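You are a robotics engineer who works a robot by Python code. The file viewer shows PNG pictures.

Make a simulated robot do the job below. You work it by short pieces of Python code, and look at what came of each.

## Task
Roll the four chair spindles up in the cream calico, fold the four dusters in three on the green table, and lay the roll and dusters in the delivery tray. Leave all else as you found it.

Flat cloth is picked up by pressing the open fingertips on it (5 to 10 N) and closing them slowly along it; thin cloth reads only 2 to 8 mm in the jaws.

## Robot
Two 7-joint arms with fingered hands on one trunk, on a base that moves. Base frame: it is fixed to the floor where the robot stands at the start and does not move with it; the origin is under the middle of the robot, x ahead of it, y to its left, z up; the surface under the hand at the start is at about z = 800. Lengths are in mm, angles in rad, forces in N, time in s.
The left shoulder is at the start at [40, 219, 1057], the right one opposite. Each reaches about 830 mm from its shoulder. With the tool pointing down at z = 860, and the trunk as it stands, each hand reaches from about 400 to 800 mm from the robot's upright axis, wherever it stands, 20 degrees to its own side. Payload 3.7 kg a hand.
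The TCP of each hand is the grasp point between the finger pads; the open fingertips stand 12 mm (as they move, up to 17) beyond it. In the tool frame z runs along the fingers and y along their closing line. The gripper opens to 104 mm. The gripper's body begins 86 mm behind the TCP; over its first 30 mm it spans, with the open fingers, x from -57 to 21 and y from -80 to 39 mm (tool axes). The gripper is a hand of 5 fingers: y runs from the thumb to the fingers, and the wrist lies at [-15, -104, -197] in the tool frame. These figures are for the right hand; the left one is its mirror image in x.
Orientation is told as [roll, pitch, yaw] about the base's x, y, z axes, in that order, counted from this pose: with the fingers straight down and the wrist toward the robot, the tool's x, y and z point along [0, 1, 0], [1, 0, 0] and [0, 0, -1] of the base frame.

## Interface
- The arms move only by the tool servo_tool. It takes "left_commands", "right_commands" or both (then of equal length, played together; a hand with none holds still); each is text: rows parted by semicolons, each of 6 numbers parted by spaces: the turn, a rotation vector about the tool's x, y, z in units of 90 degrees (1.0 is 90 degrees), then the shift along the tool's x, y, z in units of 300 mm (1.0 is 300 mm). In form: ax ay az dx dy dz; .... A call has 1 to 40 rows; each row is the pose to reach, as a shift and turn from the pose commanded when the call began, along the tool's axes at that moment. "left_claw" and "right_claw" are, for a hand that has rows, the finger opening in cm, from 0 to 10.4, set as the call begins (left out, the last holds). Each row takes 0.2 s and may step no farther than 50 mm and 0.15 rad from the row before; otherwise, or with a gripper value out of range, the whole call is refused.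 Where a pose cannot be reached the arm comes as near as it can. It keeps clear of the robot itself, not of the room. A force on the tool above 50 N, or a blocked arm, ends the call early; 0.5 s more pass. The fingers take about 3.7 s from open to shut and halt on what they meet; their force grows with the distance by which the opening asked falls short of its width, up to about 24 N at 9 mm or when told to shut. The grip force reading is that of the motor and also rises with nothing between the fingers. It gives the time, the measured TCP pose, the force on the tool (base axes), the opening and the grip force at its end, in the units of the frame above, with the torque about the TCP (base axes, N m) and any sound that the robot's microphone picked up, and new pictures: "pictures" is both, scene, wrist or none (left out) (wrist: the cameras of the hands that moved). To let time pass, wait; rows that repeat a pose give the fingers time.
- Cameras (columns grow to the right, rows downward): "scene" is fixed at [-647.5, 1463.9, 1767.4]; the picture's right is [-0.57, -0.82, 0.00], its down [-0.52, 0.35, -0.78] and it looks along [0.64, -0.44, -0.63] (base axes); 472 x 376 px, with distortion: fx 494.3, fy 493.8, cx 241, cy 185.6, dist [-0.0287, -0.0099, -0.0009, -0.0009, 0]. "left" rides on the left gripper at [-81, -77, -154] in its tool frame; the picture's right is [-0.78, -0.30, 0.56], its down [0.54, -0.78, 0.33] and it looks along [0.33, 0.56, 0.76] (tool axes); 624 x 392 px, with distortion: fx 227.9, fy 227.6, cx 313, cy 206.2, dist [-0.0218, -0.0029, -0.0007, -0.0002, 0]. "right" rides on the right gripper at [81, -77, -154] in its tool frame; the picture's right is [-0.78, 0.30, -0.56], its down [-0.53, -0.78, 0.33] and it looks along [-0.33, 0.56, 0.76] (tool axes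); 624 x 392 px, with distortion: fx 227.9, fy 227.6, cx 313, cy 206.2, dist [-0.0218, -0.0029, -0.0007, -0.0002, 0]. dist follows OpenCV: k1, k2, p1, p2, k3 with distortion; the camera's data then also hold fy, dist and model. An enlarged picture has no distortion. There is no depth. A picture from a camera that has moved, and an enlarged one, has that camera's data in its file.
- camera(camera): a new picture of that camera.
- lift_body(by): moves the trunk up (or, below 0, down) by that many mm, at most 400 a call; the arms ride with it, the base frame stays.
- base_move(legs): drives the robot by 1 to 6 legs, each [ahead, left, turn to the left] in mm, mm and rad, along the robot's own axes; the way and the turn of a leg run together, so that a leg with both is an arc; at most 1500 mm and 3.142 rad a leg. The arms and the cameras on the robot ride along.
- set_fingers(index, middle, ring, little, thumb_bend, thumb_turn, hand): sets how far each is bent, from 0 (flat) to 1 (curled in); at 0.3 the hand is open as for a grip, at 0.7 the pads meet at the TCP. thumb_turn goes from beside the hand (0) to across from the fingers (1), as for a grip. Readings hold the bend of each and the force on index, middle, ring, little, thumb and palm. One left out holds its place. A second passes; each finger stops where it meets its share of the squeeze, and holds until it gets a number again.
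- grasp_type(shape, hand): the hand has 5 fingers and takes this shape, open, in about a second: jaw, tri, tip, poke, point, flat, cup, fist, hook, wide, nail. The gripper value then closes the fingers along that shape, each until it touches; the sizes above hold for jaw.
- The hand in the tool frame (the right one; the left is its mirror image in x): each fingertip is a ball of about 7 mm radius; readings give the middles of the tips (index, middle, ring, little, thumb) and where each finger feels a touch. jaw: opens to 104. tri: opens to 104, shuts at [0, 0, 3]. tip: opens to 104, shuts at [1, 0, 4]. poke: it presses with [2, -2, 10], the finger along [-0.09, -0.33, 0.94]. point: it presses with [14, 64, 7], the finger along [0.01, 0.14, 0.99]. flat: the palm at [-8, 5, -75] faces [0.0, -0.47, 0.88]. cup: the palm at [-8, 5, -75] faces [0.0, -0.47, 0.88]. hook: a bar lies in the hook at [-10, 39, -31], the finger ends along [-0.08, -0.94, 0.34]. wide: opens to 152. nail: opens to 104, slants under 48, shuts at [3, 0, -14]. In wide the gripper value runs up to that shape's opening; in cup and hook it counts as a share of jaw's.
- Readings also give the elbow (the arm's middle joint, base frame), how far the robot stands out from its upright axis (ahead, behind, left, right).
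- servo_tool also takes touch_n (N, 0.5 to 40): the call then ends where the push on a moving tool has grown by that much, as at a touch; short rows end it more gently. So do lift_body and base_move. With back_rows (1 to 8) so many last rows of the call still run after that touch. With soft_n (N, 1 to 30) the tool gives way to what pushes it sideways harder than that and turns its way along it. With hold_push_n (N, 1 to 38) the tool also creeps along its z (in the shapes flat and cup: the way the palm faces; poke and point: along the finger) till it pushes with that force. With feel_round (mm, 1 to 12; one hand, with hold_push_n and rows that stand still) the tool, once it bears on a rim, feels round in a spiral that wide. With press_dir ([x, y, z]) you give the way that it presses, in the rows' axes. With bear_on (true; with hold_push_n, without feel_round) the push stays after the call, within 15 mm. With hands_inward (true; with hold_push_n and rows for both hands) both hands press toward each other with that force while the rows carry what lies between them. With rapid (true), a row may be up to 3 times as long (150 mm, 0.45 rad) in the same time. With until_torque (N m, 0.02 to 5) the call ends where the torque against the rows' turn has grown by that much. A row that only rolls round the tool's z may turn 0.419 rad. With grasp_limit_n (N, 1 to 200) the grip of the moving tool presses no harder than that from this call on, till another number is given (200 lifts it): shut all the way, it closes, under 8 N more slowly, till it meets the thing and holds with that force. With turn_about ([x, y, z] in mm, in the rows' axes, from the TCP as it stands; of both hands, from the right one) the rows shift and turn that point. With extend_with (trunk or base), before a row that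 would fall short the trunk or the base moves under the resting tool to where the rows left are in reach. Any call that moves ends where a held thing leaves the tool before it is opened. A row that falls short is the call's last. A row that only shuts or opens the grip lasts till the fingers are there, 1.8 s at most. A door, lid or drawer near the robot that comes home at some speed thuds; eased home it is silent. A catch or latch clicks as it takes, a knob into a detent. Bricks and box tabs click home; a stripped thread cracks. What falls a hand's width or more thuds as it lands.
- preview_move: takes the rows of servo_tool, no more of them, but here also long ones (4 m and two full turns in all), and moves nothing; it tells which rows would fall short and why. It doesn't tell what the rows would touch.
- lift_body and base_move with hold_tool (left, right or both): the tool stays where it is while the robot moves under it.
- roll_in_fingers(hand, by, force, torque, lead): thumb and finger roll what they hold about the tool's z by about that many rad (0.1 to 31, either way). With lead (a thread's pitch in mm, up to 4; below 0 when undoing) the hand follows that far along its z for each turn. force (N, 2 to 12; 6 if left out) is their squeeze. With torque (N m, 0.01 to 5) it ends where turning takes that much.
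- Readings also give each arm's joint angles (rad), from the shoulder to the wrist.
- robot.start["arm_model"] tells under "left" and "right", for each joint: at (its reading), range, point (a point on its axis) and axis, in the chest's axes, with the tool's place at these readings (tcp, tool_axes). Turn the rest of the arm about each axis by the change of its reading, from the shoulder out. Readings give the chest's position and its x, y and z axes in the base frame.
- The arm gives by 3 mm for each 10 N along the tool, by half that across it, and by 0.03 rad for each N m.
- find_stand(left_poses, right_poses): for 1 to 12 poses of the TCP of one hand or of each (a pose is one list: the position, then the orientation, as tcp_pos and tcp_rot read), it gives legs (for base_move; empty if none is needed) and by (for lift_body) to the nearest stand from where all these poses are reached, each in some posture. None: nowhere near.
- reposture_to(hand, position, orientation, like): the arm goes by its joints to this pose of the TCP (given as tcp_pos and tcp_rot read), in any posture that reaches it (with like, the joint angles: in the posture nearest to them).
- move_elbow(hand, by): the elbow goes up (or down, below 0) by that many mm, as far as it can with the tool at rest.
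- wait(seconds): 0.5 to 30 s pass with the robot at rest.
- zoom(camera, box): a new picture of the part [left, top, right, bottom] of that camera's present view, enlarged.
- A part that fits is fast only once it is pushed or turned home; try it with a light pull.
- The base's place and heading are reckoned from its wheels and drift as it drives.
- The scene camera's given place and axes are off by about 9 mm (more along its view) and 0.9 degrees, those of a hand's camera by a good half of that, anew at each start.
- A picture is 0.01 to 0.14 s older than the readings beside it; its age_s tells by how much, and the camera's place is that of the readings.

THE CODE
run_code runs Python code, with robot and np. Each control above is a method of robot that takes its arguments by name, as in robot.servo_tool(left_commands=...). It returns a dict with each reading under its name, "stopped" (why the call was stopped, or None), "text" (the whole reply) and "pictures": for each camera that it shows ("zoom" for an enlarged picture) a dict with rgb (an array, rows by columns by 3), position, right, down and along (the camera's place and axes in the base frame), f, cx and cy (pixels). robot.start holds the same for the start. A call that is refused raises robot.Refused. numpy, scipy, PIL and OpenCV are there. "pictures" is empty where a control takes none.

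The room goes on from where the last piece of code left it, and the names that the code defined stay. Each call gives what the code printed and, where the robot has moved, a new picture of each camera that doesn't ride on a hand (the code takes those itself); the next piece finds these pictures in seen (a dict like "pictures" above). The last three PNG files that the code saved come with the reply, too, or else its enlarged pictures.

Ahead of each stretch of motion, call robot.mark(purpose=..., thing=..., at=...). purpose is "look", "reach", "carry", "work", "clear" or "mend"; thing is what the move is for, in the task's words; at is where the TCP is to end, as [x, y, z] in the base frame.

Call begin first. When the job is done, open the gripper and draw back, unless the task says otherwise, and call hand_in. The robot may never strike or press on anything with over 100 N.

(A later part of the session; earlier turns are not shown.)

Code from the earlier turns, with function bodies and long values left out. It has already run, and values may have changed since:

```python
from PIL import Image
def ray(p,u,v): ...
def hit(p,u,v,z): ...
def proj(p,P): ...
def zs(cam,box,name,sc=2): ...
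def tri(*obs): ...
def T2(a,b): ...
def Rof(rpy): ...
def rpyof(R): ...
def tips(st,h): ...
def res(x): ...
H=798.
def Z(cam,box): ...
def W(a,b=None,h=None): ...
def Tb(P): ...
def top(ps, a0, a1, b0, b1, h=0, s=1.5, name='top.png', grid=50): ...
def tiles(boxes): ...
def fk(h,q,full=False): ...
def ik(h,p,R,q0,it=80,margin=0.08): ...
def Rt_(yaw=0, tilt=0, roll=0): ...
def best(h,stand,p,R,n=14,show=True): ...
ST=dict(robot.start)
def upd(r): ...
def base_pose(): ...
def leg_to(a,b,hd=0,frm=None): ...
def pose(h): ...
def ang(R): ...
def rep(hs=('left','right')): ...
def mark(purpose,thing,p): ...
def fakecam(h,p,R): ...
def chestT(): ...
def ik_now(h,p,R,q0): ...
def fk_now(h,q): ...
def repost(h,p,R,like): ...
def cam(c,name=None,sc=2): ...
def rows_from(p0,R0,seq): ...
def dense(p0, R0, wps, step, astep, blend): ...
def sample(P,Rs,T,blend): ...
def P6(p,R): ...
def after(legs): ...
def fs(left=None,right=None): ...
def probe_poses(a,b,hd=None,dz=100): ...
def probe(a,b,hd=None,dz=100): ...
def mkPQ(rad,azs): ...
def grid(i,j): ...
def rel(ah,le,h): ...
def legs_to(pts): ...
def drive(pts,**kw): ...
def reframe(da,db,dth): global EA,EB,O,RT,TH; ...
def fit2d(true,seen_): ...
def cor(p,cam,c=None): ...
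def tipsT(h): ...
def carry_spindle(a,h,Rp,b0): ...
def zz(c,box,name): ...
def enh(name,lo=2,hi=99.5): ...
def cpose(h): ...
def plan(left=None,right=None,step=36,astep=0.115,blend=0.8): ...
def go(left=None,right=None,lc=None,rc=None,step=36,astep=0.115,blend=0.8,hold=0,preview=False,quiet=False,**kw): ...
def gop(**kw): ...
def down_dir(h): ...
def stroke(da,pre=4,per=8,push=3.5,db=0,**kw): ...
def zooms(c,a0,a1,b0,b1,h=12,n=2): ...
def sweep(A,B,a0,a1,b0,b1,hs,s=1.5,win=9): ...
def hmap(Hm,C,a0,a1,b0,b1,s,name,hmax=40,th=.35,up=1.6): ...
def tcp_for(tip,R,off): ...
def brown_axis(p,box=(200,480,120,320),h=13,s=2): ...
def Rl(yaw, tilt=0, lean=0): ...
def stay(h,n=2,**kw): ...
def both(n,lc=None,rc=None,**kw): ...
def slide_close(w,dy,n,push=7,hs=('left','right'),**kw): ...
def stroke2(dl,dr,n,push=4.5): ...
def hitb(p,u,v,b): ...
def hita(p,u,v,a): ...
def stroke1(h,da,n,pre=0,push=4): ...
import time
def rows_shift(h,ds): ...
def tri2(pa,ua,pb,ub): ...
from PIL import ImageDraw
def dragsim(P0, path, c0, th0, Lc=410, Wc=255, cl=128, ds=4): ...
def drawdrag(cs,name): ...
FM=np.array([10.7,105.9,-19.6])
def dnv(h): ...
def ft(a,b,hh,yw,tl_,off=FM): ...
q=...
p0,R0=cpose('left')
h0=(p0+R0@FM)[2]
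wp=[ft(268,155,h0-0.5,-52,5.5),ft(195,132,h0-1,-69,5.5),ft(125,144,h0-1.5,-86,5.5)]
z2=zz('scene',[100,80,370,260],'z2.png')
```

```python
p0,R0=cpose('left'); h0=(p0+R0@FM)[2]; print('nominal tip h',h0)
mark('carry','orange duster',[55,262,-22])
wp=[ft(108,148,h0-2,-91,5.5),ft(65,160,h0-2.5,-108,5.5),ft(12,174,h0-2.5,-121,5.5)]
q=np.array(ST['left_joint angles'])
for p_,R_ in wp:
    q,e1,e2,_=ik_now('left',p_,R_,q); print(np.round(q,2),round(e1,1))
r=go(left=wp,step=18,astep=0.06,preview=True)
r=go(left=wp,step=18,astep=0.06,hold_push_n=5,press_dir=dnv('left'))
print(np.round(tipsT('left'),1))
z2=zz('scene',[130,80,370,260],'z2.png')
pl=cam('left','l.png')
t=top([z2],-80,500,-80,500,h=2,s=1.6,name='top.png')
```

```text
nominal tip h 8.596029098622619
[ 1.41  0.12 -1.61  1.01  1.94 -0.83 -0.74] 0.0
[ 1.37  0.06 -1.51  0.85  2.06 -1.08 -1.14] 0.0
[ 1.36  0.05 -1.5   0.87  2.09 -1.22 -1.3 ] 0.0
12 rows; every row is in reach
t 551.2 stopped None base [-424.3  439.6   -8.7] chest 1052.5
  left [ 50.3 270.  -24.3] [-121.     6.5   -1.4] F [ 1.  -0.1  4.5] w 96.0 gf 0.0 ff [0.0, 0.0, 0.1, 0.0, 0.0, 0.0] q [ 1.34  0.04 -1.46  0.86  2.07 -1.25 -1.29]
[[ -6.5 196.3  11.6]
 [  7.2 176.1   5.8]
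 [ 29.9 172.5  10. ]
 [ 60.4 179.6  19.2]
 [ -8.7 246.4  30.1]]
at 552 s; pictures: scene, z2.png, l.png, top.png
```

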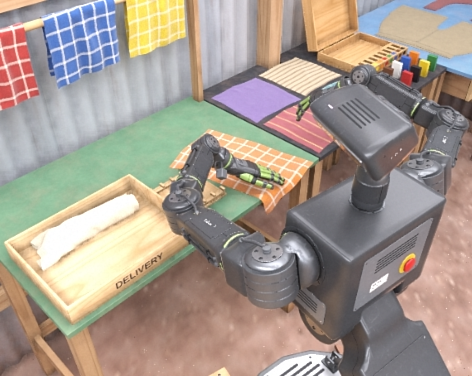

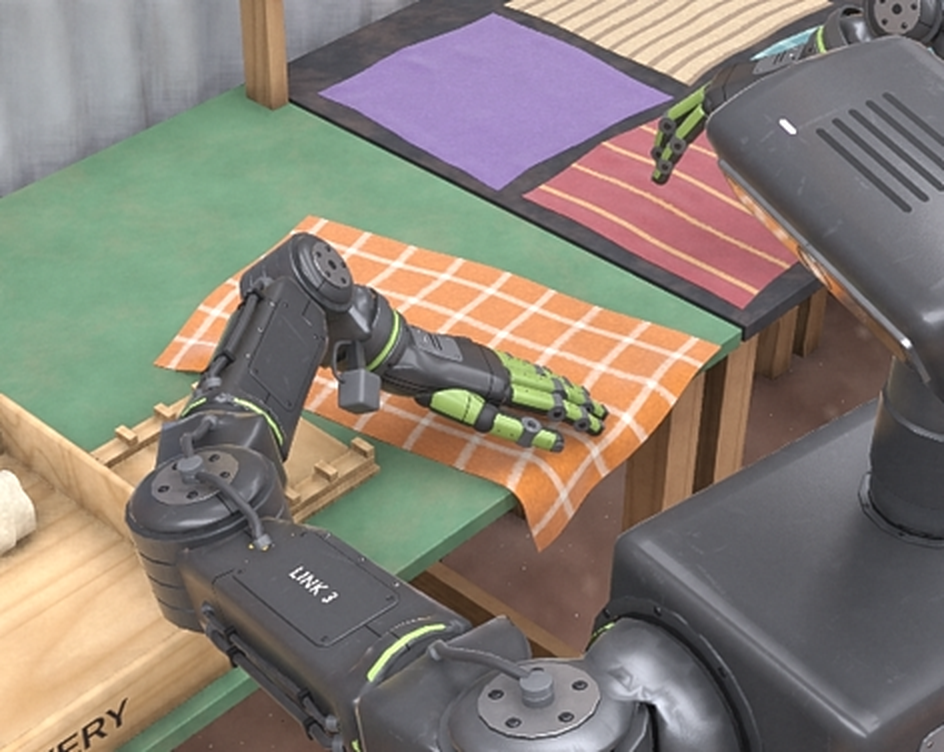

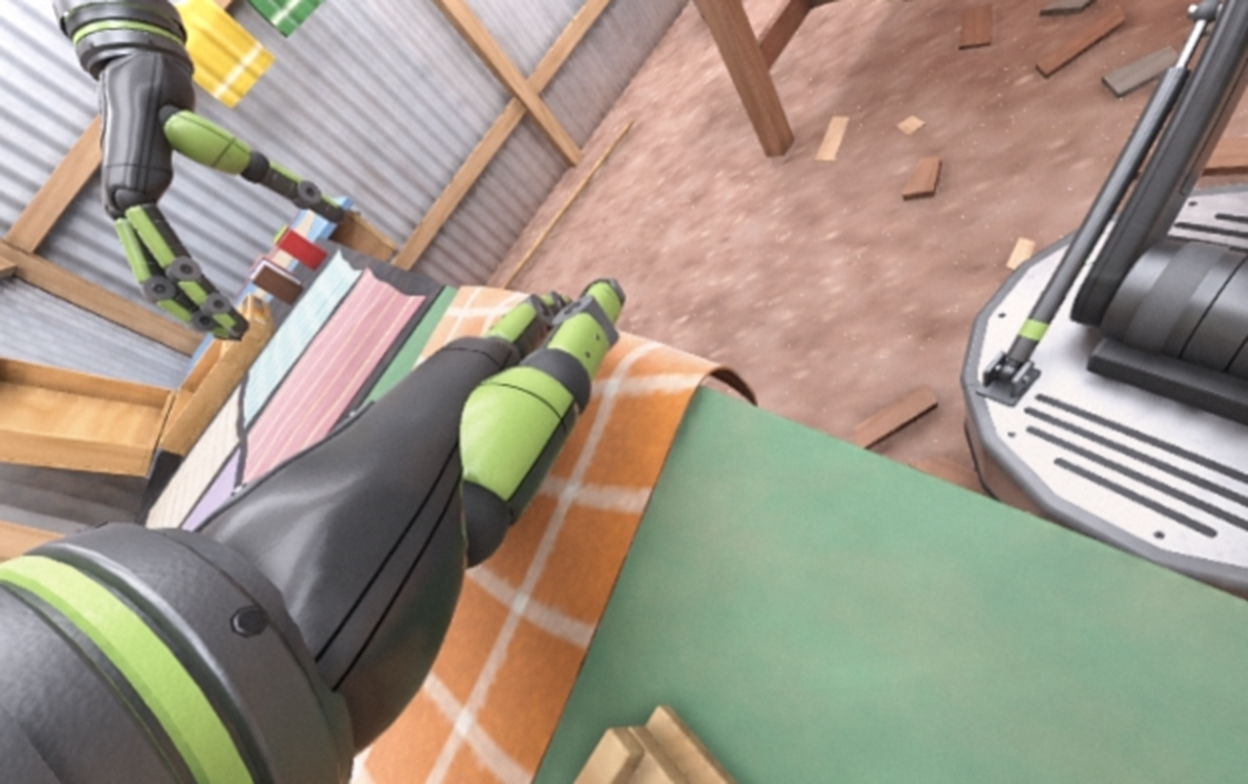

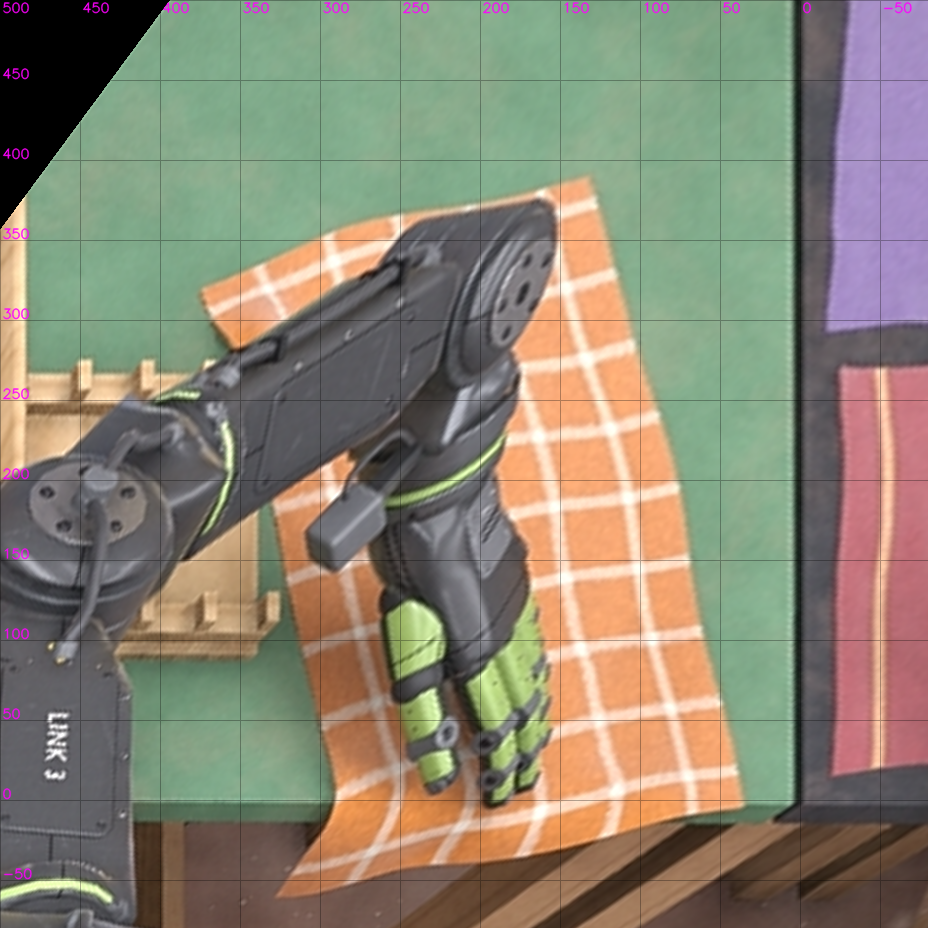

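```python
zl=zz('left',[330,165,400,225],'z1.png')
zs_=zz('scene',[235,150,325,225],'z2.png')
pr=cam('right','r.png')
```

```text
at 555 s; pictures: z1.png, z2.png, r.png
```

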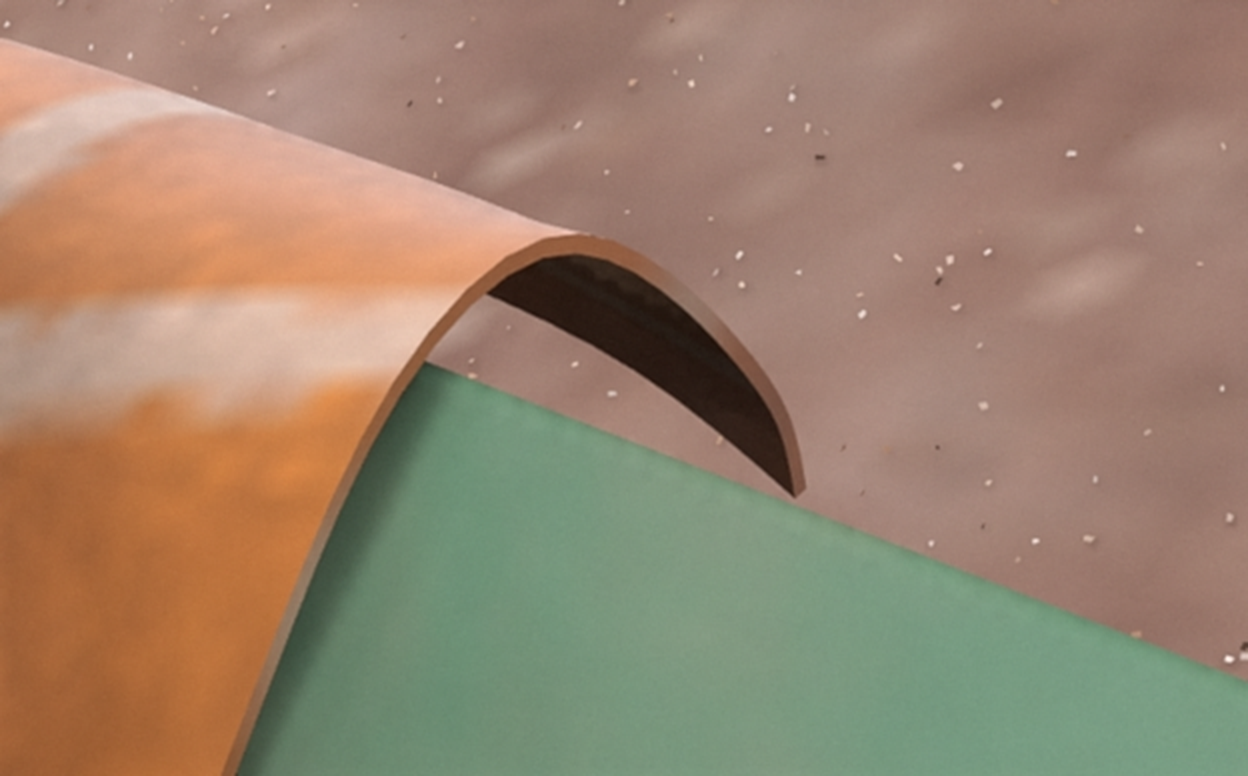

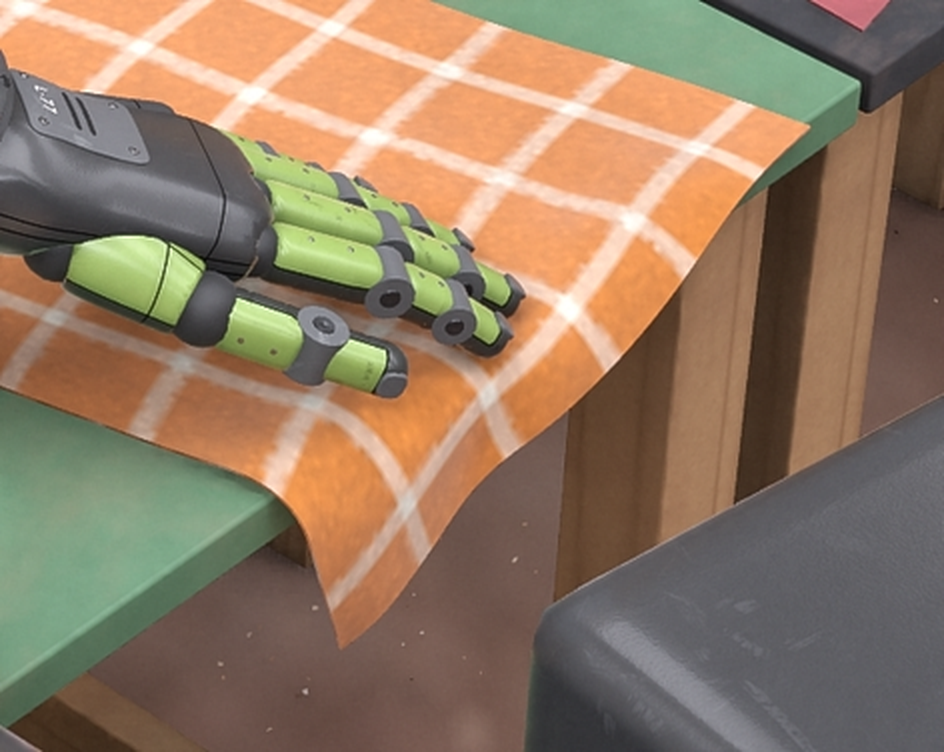

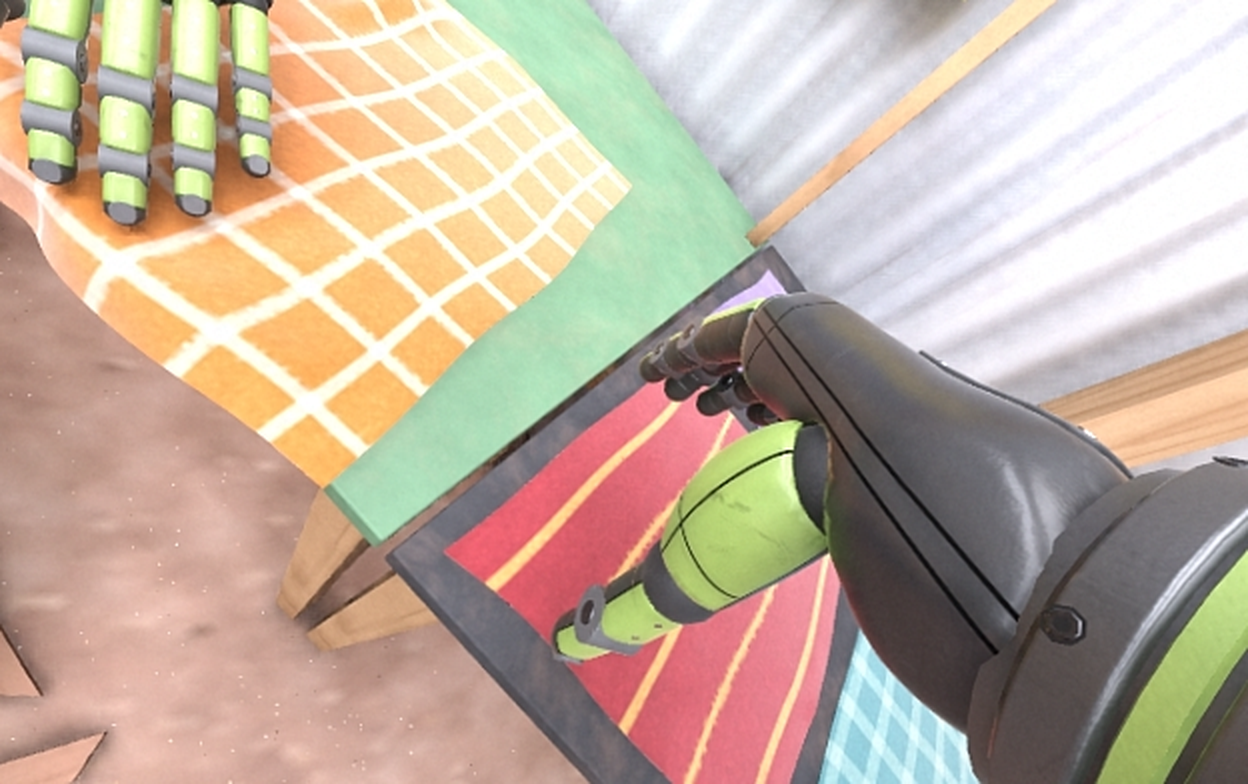

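```python
print('A',tri2(zl,(800,493),zs_,(343,648)))
print('edge@table',np.round(Tb(hit(zl,424/2,360/2,H+3))),np.round(Tb(hit(zs_,275/2,490/2,H+3))))
for bb in (280,286):
    print(bb,[np.round(hitb(zl,u/2,v/2,bb)).tolist() for u,v in [(424,360),(490,280),(580,243),(680,300),(770,400),(800,493)]])
    print(bb,[np.round(hitb(zs_,u/2,v/2,bb)).tolist() for u,v in [(275,490),(305,535),(330,608),(343,648)]])
print('B',np.round(Tb(hit(pr,330/2,487/2,H+2))),np.round(Tb(hit(zs_,808/2,127/2,H+2))),'farR',np.round(Tb(hit(pr,630/2,186/2,H+2))))
print('edge pts',tri2(pr,(268,441),zs_,(763,178)),tri2(pr,(172,374),zs_,(690,275)),tri2(pr,(90,308),zs_,(615,365)))
print('table corner',np.round(Tb(hit(pr,380/2,535/2,H))))
```

```text
A (array([-18., 275., -60.]), 1.5)
edge@table [  0. 290.   3.] [ -2. 290.   3.]
280 [[-3.0, 280.0, -9.0], [-9.0, 280.0, -11.0], [-15.0, 280.0, -16.0], [-18.0, 280.0, -27.0], [-18.0, 280.0, -41.0], [-15.0, 280.0, -50.0]]
280 [[7.0, 280.0, -9.0], [-5.0, 280.0, -19.0], [-16.0, 280.0, -42.0], [-22.0, 280.0, -55.0]]
286 [[-1.0, 286.0, -2.0], [-7.0, 286.0, -3.0], [-13.0, 286.0, -8.0], [-15.0, 286.0, -19.0], [-15.0, 286.0, -33.0], [-13.0, 286.0, -41.0]]
286 [[2.0, 286.0, -2.0], [-10.0, 286.0, -12.0], [-21.0, 286.0, -35.0], [-27.0, 286.0, -48.0]]
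B [-5. 34.  2.] [-6. 37.  2.] farR [376. 133.   2.]
edge pts (array([-10.,  65.,  -1.]), 0.4) (array([-19., 112.,  -9.]), 1.3) (array([-25., 156., -16.]), 1.6)
table corner [-2.  4.  0.]
at 555 s; pictures: none, as the robot has not moved
```

```python
JR=np.array([-11,59.5,3.5]); JL=np.array([11,59.5,3.5])
mark('reach','orange duster',[-10,68,-31])
r=gop(right=[ft(60,0,95,16,28,JR),ft(34,58,60,6,45,JR),ft(34,62,15,6,45,JR)+(12,)],rc=104)
print(np.round(tipsT('right'),1))
r=go(right=[ft(34,62,7,6,45,JR)+(2.5,)],hold=1,hold_push_n=4,press_dir=dnv('right'))
print(np.round(tipsT('right'),1))
p0,R0=cpose('right'); h0=(p0+R0@JR)[2]
mark('carry','orange duster',[-38,66,-36])
r=go(right=[ft(6,64,h0,0,45,JR)+(7,)],hold_push_n=4,press_dir=dnv('right'))
print(np.round(tipsT('right'),1))
z2=zz('scene',[130,80,370,260],'z2.png')
pr=cam('right','r.png')
```

```text
12 rows; every row is in reach
t 559.9 stopped None base [-424.2  439.6   -8.7] chest 1052.3
  right [-11.9  68.  -24.6] [ 5.9 45.2  0. ] F [-0.5 -0.7  1.6] w 95.2 gf 0.1 ff [0.1, 0.0, 0.0, 0.0, 0.1, 0.1] q [-0.33  0.61  0.18  2.07  0.97 -0.33 -0.33]
[[ 29.5  78.   15.2]
 [ 33.6  61.4  15.6]
 [ 33.8  44.   17.8]
 [ 19.3  26.8  29.6]
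 [-51.7  64.3 -68. ]]
t 562.0 stopped None base [-424.2  439.6   -8.7] chest 1052.4
  right [-11.2  68.8 -33.1] [ 6.1 44.8 -0.1] F [-0.7 -0.2  3. ] w 95.2 gf 0.0 ff [0.1, 0.1, 0.0, 0.0, 0.0, 0.1] q [-0.33  0.62  0.16  2.05  0.98 -0.31 -0.34]
[[ 30.4  79.3   6.8]
 [ 34.6  62.4   6.8]
 [ 34.7  45.    9. ]
 [ 20.4  27.8  21. ]
 [-51.3  65.1 -76.2]]
t 563.8 stopped None base [-424.2  439.6   -8.7] chest 1052.4
  right [-37.5  75.  -28.4] [ 0.  45.8 -0. ] F [ 1.9 -0.5  9.3] w 97.3 gf 0.0 ff [0.6, 0.0, 0.1, 0.0, 0.0, 0.1] q [-0.41  0.41  0.25  2.17  0.8  -0.38 -0.3 ]
[[  2.5  81.5   5.1]
 [  6.5  64.   11.1]
 [  5.   46.5  14.4]
 [-11.3  30.8  26.1]
 [-77.1  75.5 -72.2]]
at 565 s; pictures: scene, z2.png, r.png
```

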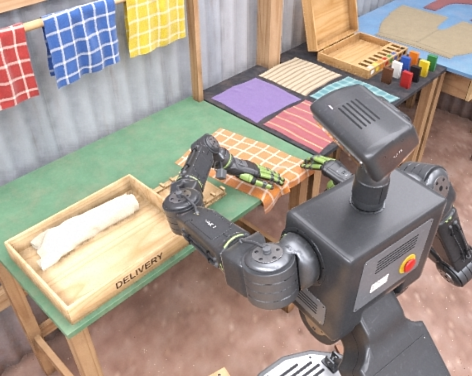

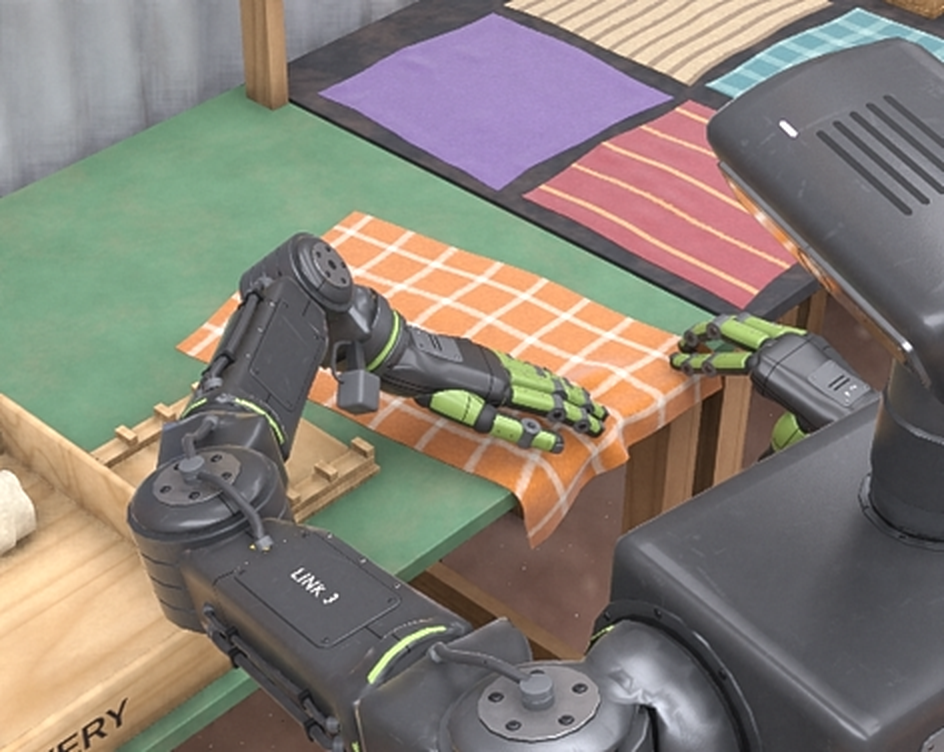

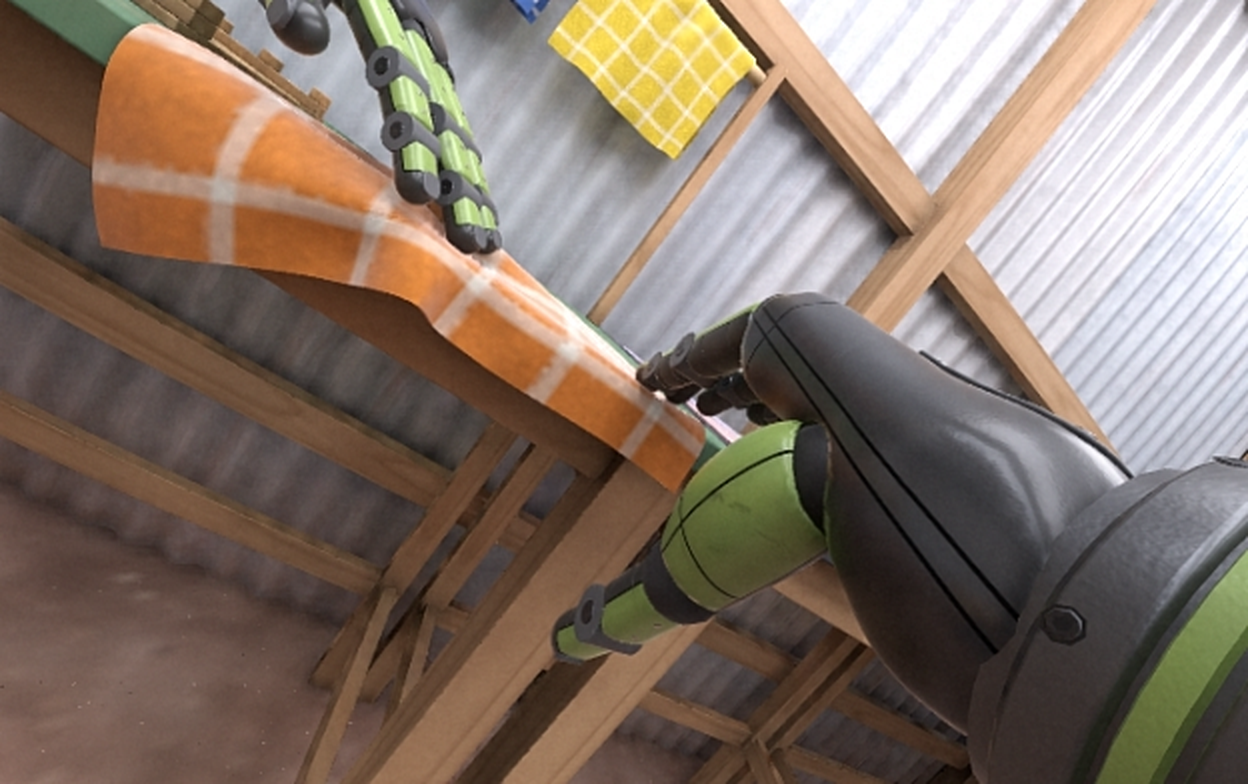

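```python
zs_=zz('scene',[235,150,325,225],'z2.png')
zr_=zz('right',[20,0,380,270],'z1.png')
zl=zz('left',[300,130,420,225],'z3.png')
```

```text
at 566 s; pictures: z2.png, z1.png, z3.png
```

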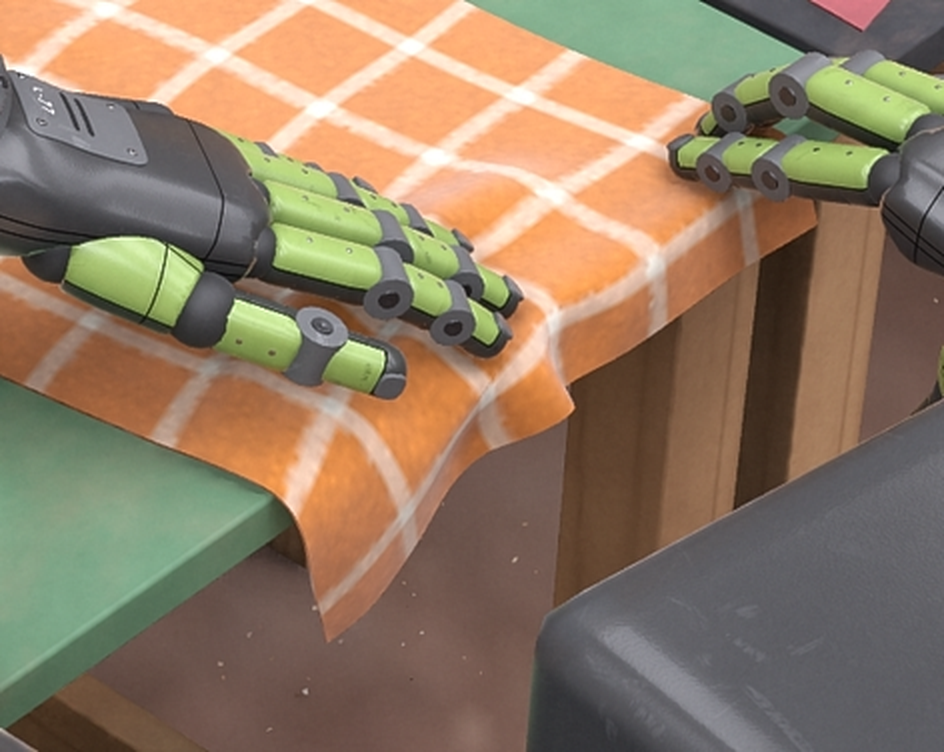

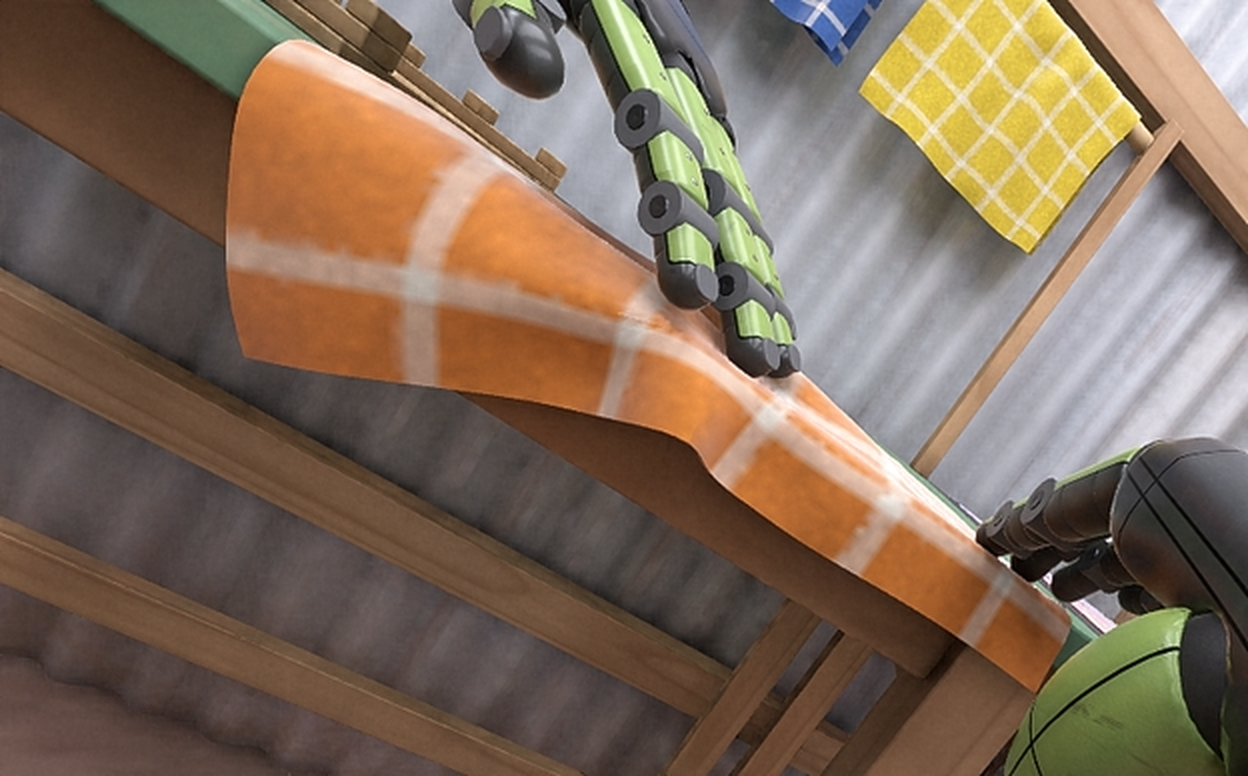

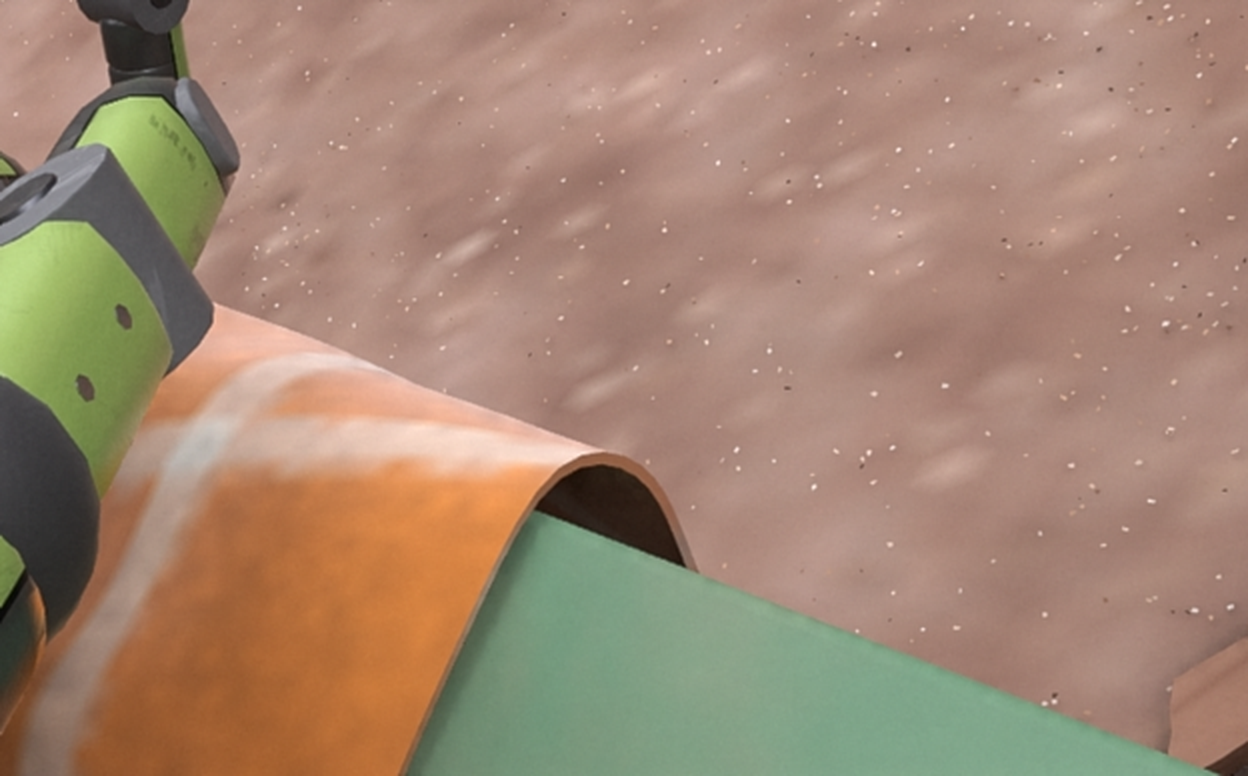

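```python
for nm,a_,b_ in [('A',(244,356),(329,641)),('s1',(420,385),(410,548)),('s2',(610,416),(495,447)),('s3',(722,482),(565,385)),('s4',(848,568),(657,333)),('s5',(968,642),(753,263)),('B',(1035,693),(820,225)),('x1',(420,282),(405,520)),('e1',(229,250),(322,607))]:
    print(nm,tri2(zr_,a_,zs_,b_))
print('table edge top/bottom',np.round(hita(zr_,265/2,5/2,0)),np.round(hita(zr_,238/2,99/2,0)),np.round(hita(zr_,100/2,2/2,0)))
print('apron?',np.round(hita(zr_,222/2,243/2,30)),np.round(hita(zr_,932/2,680/2,30)))
rep()
print(ST['right_bend'],ST['right_fingertips'])
```

```text
A (array([-10., 272., -65.]), 0.4)
s1 (array([-12., 238., -47.]), 0.1)
s2 (array([-13., 200., -28.]), 3.1)
s3 (array([-13., 166., -25.]), 0.5)
s4 (array([-16., 123., -26.]), 3.1)
s5 (array([-18.,  77., -24.]), 2.3)
B (array([-21.,  46., -24.]), 0.8)
x1 (array([-17., 247., -25.]), 3.3)
e1 (array([-13., 281., -43.]), 0.0)
table edge top/bottom [  0. 302.   7.] [  0. 300. -15.] [  0. 326. -14.]
apron? [ 30. 312. -56.] [ 30.  57. -55.]
t 563.8 stopped None base [-424.2  439.6   -8.7] chest 1052.4
  left [ 49.8 271.1 -24.3] [-121.1    6.4   -1.4] F [-0.  -0.2  4.4] w 96.0 gf 0.0 ff [0.0, 0.1, 0.0, 0.0, 0.0, 0.0] q [ 1.34  0.04 -1.46  0.85  2.07 -1.25 -1.3 ]
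  right [-37.5  75.  -28.4] [ 0.  45.8 -0. ] F [ 1.9 -0.5  9.3] w 97.3 gf 0.0 ff [0.6, 0.0, 0.1, 0.0, 0.0, 0.1] q [-0.41  0.41  0.25  2.17  0.8  -0.38 -0.3 ]
[0.33, 0.3, 0.3, 0.3, 0.34, 0.97] [[6.5, 51.9, 5.3], [-11.0, 59.0, 4.0], [-28.5, 60.3, 0.6], [-44.2, 57.3, -19.2], [0.5, -59.0, 2.2]]
at 566 s; pictures: none, as the robot has not moved
```

```python
import matplotlib
```

```text
Traceback (most recent call last):
  File "code179", line 1, in <module>
    import matplotlib
ModuleNotFoundError: No module named 'matplotlib'
at 566 s; pictures: none, as the robot has not moved
```

```python
def sim2d(X0,keys,c=17.,mu=0.35,muc=0.6,ds=6.,th=2.5,dt=4e-4,damp=6.,rec=0.2,floor=None,tend=0.4,release=False):
    # X0: nodes, node0 = pinch. keys: list of (t,a,h,tilt). returns frames
    g=9810.; X=X0.copy(); V=np.zeros_like(X); N=len(X)
    ks=1.2e6; kb=g*c**3/ds/ds; kc=6e5
    K=np.array(keys,float); T=K[-1,0]+tend; n=int(T/dt); frames=[]
    AG=np.zeros(N); hasA=np.zeros(N,bool); S=np.zeros((N,N-1))
    I,J=np.meshgrid(np.arange(N),np.arange(N-1),indexing='ij'); far=np.abs(I-J-0.5)>2.6
    pi=pj=None
    for it in range(n):
        t=it*dt
        a=np.interp(t,K[:,0],K[:,1]);hh=np.interp(t,K[:,0],K[:,2]);tl=np.radians(np.interp(t,K[:,0],K[:,3]))
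        if not(release and t>K[-1,0]):
            X[0]=(a,hh); X[1]=(a+ds*np.sin(tl),hh-ds*np.cos(tl)); V[:2]=0
        E=X[1:]-X[:-1]; l=np.sqrt((E*E).sum(1)); U=E/l[:,None]
        F=np.zeros_like(X); F[:,1]-=g
        dv=((V[1:]-V[:-1])*U).sum(1)
        f=(ks*(l-ds)+150*dv)[:,None]*U; F[:-1]+=f; F[1:]-=f
        an=np.arctan2(U[:-1,0]*U[1:,1]-U[:-1,1]*U[1:,0],(U[:-1]*U[1:]).sum(1))
        M=np.r_[0,kb*an,0]; Nn=np.c_[-U[:,1],U[:,0]]
        sh=((M[1:]-M[:-1])/l)[:,None]*Nn; F[1:]+=sh; F[:-1]-=sh
        fl=np.zeros(N) if floor is None else floor
        pen=np.where((X[:,0]>0)&(X[:,1]>-8),th/2+fl-X[:,1],-1); c_=pen>0
        AG=np.where(c_&hasA,AG,X[:,0]); hasA=c_
        Nf=np.where(c_,np.maximum(kc*pen-400*V[:,1],0),0)
        ftg=np.clip(-3e5*(X[:,0]-AG),-mu*Nf,mu*Nf); AG=X[:,0]+ftg/3e5
        F[:,1]+=Nf; F[:,0]+=ftg
        if it%25==0:
            Mi=(X[1:]+X[:-1])/2; D=((X[:,None,:]-Mi[None])**2).sum(2)
            pi,pj=np.nonzero((D<(ds+5)**2)&far)
        if len(pi):
            d=X[pi]-X[pj]; s=(d*U[pj]).sum(1)/l[pj]; nn=(d*Nn[pj]).sum(1)
            ok=(s>=0)&(s<1)&(np.abs(nn)<th)
            S[pi[~ok],pj[~ok]]=0
            if ok.any():
                i,j,s,nn=pi[ok],pj[ok],s[ok],nn[ok]
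                vr=V[i]-(V[j]*(1-s)[:,None]+V[j+1]*s[:,None]); sg=np.sign(nn)
                Nc=np.maximum(2e5*(th-np.abs(nn))-100*sg*(vr*Nn[j]).sum(1),0)
                st_=np.clip(S[i,j]+(vr*U[j]).sum(1)*dt,-muc*Nc/2e5,muc*Nc/2e5); S[i,j]=st_
                fc=(Nc*sg)[:,None]*Nn[j]-(2e5*st_)[:,None]*U[j]
                np.add.at(F,i,fc); np.add.at(F,j,-fc*(1-s)[:,None]); np.add.at(F,j+1,-fc*s[:,None])
        V+=dt*(F-damp*V); X+=dt*V
        if it%int(rec/dt)==0: frames.append(X.copy())
    frames.append(X.copy()); return frames
def drawsim(frs,name,a0=-120,a1=420,h0=-30,h1=420,s=1.8,last=True):
    im=Image.new('RGB',(int((a1-a0)*s),int((h1-h0)*s)),'white'); d=ImageDraw.Draw(im)
    f=lambda p:((p[0]-a0)*s,(h1-p[1])*s)
    for a in range(-100,a1,50): d.line([f((a,h0)),f((a,h1))],fill=(225,225,225)); d.text(f((a,h0+10)),str(a),fill='black')
    for hh in range(0,h1,50): d.line([f((a0,hh)),f((a1,hh))],fill=(225,225,225))
    for k,X in enumerate(frs):
        u=k/max(len(frs)-1,1); d.line([f(p) for p in X],fill=(int(255*u),120,int(255*(1-u))),width=1)
    if last: d.line([f(p) for p in frs[-1]],fill='black',width=2)
    im.save(name)
def summ(X):
    dx=np.diff(X[:,0]); ext=[]
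    for i in range(1,len(dx)):
        if dx[i]*dx[i-1]<0: ext.append((round(X[i,0]),round(X[i,1]),i*6+24))
    return 'pinch',np.round(X[0]).tolist(),'ext',ext,'end',np.round(X[-1]).tolist()
Nn_=int(round(384/6))+1
X0=np.c_[-14+6.*np.arange(Nn_),np.full(Nn_,1.3)]
t0=time.time()
keys=[(0,-14,1.5,85),(0.6,-25,80,55),(1.8,-20,270,25),(2.0,-20,270,25),(2.5,70,262,25),(3.5,185,120,35),(3.7,185,120,35),(4.2,120,100,45),(5.0,50,32,50)]
fr=sim2d(X0,keys); print(time.time()-t0)
for k in (10,13,18,21,len(fr)-1): print(k,summ(fr[k]))
drawsim(fr,'sim.png')
```

```text
1.1127374172210693
10 ('pinch', [-20.0, 270.0], 'ext', [], 'end', [171.0, 1.0])
13 ('pinch', [82.0, 248.0], 'ext', [(84, 236, 36), (30, 17, 258)], 'end', [170.0, 1.0])
18 ('pinch', [185.0, 120.0], 'ext', [(190, 103, 42), (37, 10, 270)], 'end', [170.0, 1.0])
21 ('pinch', [120.0, 100.0], 'ext', [(172, 19, 120), (37, 10, 270)], 'end', [170.0, 1.0])
27 ('pinch', [50.0, 32.0], 'ext', [(154, 11, 144), (37, 10, 270)], 'end', [170.0, 1.0])
at 566 s; pictures: sim.png
```

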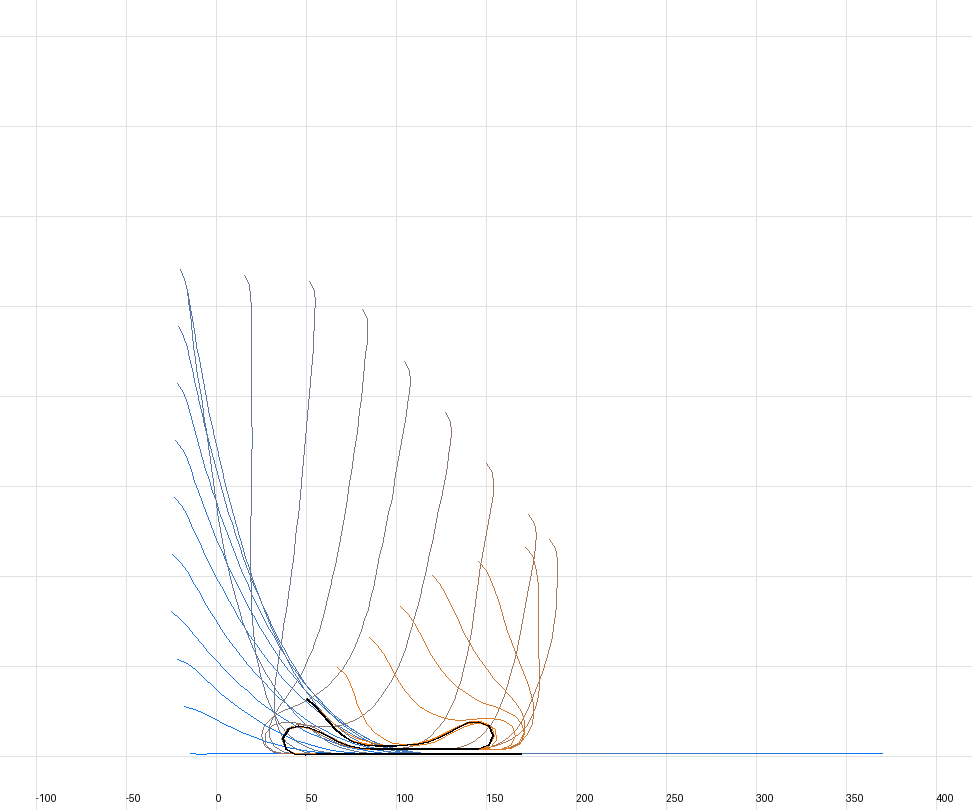

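```python
def Rb_(deg):  # pitch about table b axis, + = fingers up
    t=np.radians(deg); return np.array([[np.cos(t),0,-np.sin(t)],[0,1,0],[np.sin(t),0,np.cos(t)]])
print(np.round(Rb_(-60)@Rt_(0,85)-Rt_(0,25),3).max())
YL,YR=-30,8
def RLg(tl,y=None): return Rb_(tl-85)@Rt_(YL if y is None else y,85)
def RRg(tl,y=None): return Rb_(tl-85)@Rt_(YR if y is None else y,85)
seqL=[((-40,290,70),Rt_(-60,35)),((-70,280,10),Rt_(-35,70)),((-45,265,-24),RLg(85)),((0,248,-24),RLg(85)),((-26,250,4),RLg(85)),((-30,250,80),RLg(55)),((-35,250,270),RLg(25)),((60,250,260),RLg(25)),((185,250,115),RLg(35)),((50,250,32),RLg(50))]
seqR=[((-45,72,-10),RRg(65)),((-5,72,2),RRg(85)),((-14,72,3),RRg(85)),((-30,72,80),RRg(55)),((-35,72,270),RRg(25)),((60,72,260),RRg(25)),((185,72,115),RRg(35)),((50,72,32),RRg(50))]
for hnd,seq in (('left',seqL),('right',seqR)):
    q=np.array(ST[hnd+'_joint angles'])
    for p_,R_ in seq:
        q,e1,e2,Pj=ik_now(hnd,np.array(p_,float),R_,q); print(hnd,p_,np.round(q,2),round(e1,1),np.round(Pj[3]),np.round(Pj[5]))
r=go(left=seqL,preview=True,step=120,astep=0.4)
r=go(right=seqR,preview=True,step=120,astep=0.4)
```

```text
0.0
left (-40, 290, 70) [ 0.8   0.46 -1.11  2.24  0.31 -0.94  0.69] 0.0 [ 256.  343. -195.] [295.  75. -83.]
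left (-70, 280, 10) [-0.11  0.13 -0.94  1.95 -1.83 -0.48  1.7 ] 0.0 [  18.  244. -315.] [ 187.    7. -276.]
left (-45, 265, -24) [ 0.12  0.1  -1.13  1.49 -2.22 -0.97  2.2 ] 0.0 [  87.  231. -313.] [ 219.  -26. -366.]
left (0, 248, -24) [ 0.23  0.04 -1.1   1.36 -2.2  -0.95  2.27] 0.0 [ 121.  212. -306.] [ 266.  -36. -366.]
left (-26, 250, 4) [ 0.16  0.06 -1.09  1.53 -2.18 -0.89  2.15] 0.0 [  99.  218. -311.] [ 240.  -38. -338.]
left (-30, 250, 80) [-0.08 -0.22 -0.86  2.04 -1.06 -0.63  0.92] 0.0 [  28.  134. -305.] [ 216.  -42. -165.]
left (-35, 250, 270) [ 1.03 -0.32 -0.78  2.07 -0.13 -1.93  1.04] 10.2 [ 301.  104. -141.] [249. -36. 112.]
left (60, 250, 260) [ 1.04 -0.24 -0.65  1.86 -0.03 -1.73  0.98] 0.0 [ 312.  130. -140.] [336. -24. 109.]
left (185, 250, 115) [ 0.81 -0.04 -0.74  1.54 -0.17 -0.99  1.04] 0.0 [ 279.  190. -207.] [444.  -7. -66.]
left (50, 250, 32) [ 0.32  0.01 -0.94  1.82 -0.89 -0.83  1.3 ] 0.0 [ 152.  205. -296.] [ 297.  -30. -196.]
right (-45, 72, -10) [-0.5   0.94 -0.1   1.97  1.01  0.54 -0.19] 0.0 [ -33. -477. -174.] [ 225. -382. -278.]
right (-5, 72, 2) [-0.16  0.82 -0.37  1.65  0.76  0.92 -0.04] 0.0 [  24. -448. -222.] [ 282. -373. -340.]
right (-14, 72, 3) [-0.19  0.83 -0.36  1.67  0.77  0.93 -0.05] 0.0 [  17. -451. -219.] [ 273. -374. -339.]
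right (-30, 72, 80) [-0.36  0.59  0.37  2.26  1.1  -0.39 -0.27] 0.0 [ -34. -404. -250.] [ 241. -380. -150.]
right (-35, 72, 270) [ 0.25  1.77  0.18  2.18  1.54 -0.8   0.64] 0.0 [  43. -531.   70.] [ 279. -374.  146.]
right (60, 72, 260) [-0.3   2.13  0.4   1.92  1.59 -0.42  0.71] 0.0 [ 109. -487.  161.] [ 372. -360.  135.]
right (185, 72, 115) [-1.06  2.29  0.65  1.6  -0.34 -0.28  2.47] 0.0 [ 238. -452.   92.] [ 476. -344.  -42.]
right (50, 72, 32) [-1.07  2.22  0.14  1.99 -0.96 -1.12  2.87] 0.1 [ 221. -472.   75.] [ 323. -367. -179.]
15 rows; every row is in reach
11 rows; every row is in reach
at 566 s; pictures: scene
```

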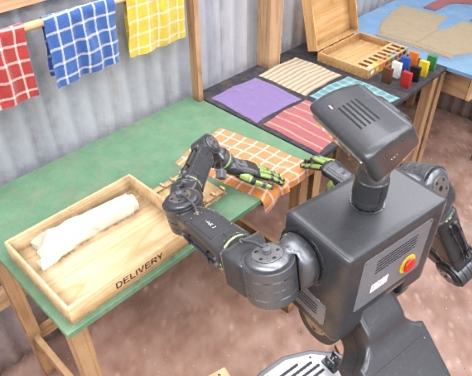

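```python
mark('reach','orange duster',[-60,280,20])
r=gop(left=[((45,275,20),Rt_(-116,8),22),((-15,290,55),Rt_(-75,28)),((-70,280,15),Rt_(-36,66))],astep=0.13)
r=robot.grasp_type(shape='jaw',hand='left'); upd(r); rep(['left'])
pl=cam('left','l.png'); pr=cam('right','r.png')
zs_=zz('scene',[220,130,340,230],'z2.png')
```

```text
18 rows; every row is in reach
t 569.7 stopped None base [-424.2  439.6   -8.7] chest 1052.3
  left [-69.5 279.2  11.5] [-37.3  65.7   1.3] F [ 0.2 -0.4  2.4] w 96.0 gf 0.0 ff [0.0, 0.0, 0.0, 0.0, 0.0, 0.1] q [-0.02  0.18 -1.02  2.   -1.48 -0.55  1.41]
t 570.8 stopped None base [-424.2  439.6   -8.7] chest 1052.3
  left [-69.5 279.3  11.6] [-37.6  65.7   1.7] F [ 0.3 -0.3  2.3] w 99.9 gf 0.1 ff [0.1, 0.1, 0.0, 0.0, 0.0, 0.0] q [-0.02  0.18 -1.02  2.   -1.48 -0.55  1.4 ]
at 573 s; pictures: scene, l.png, r.png, z2.png
```

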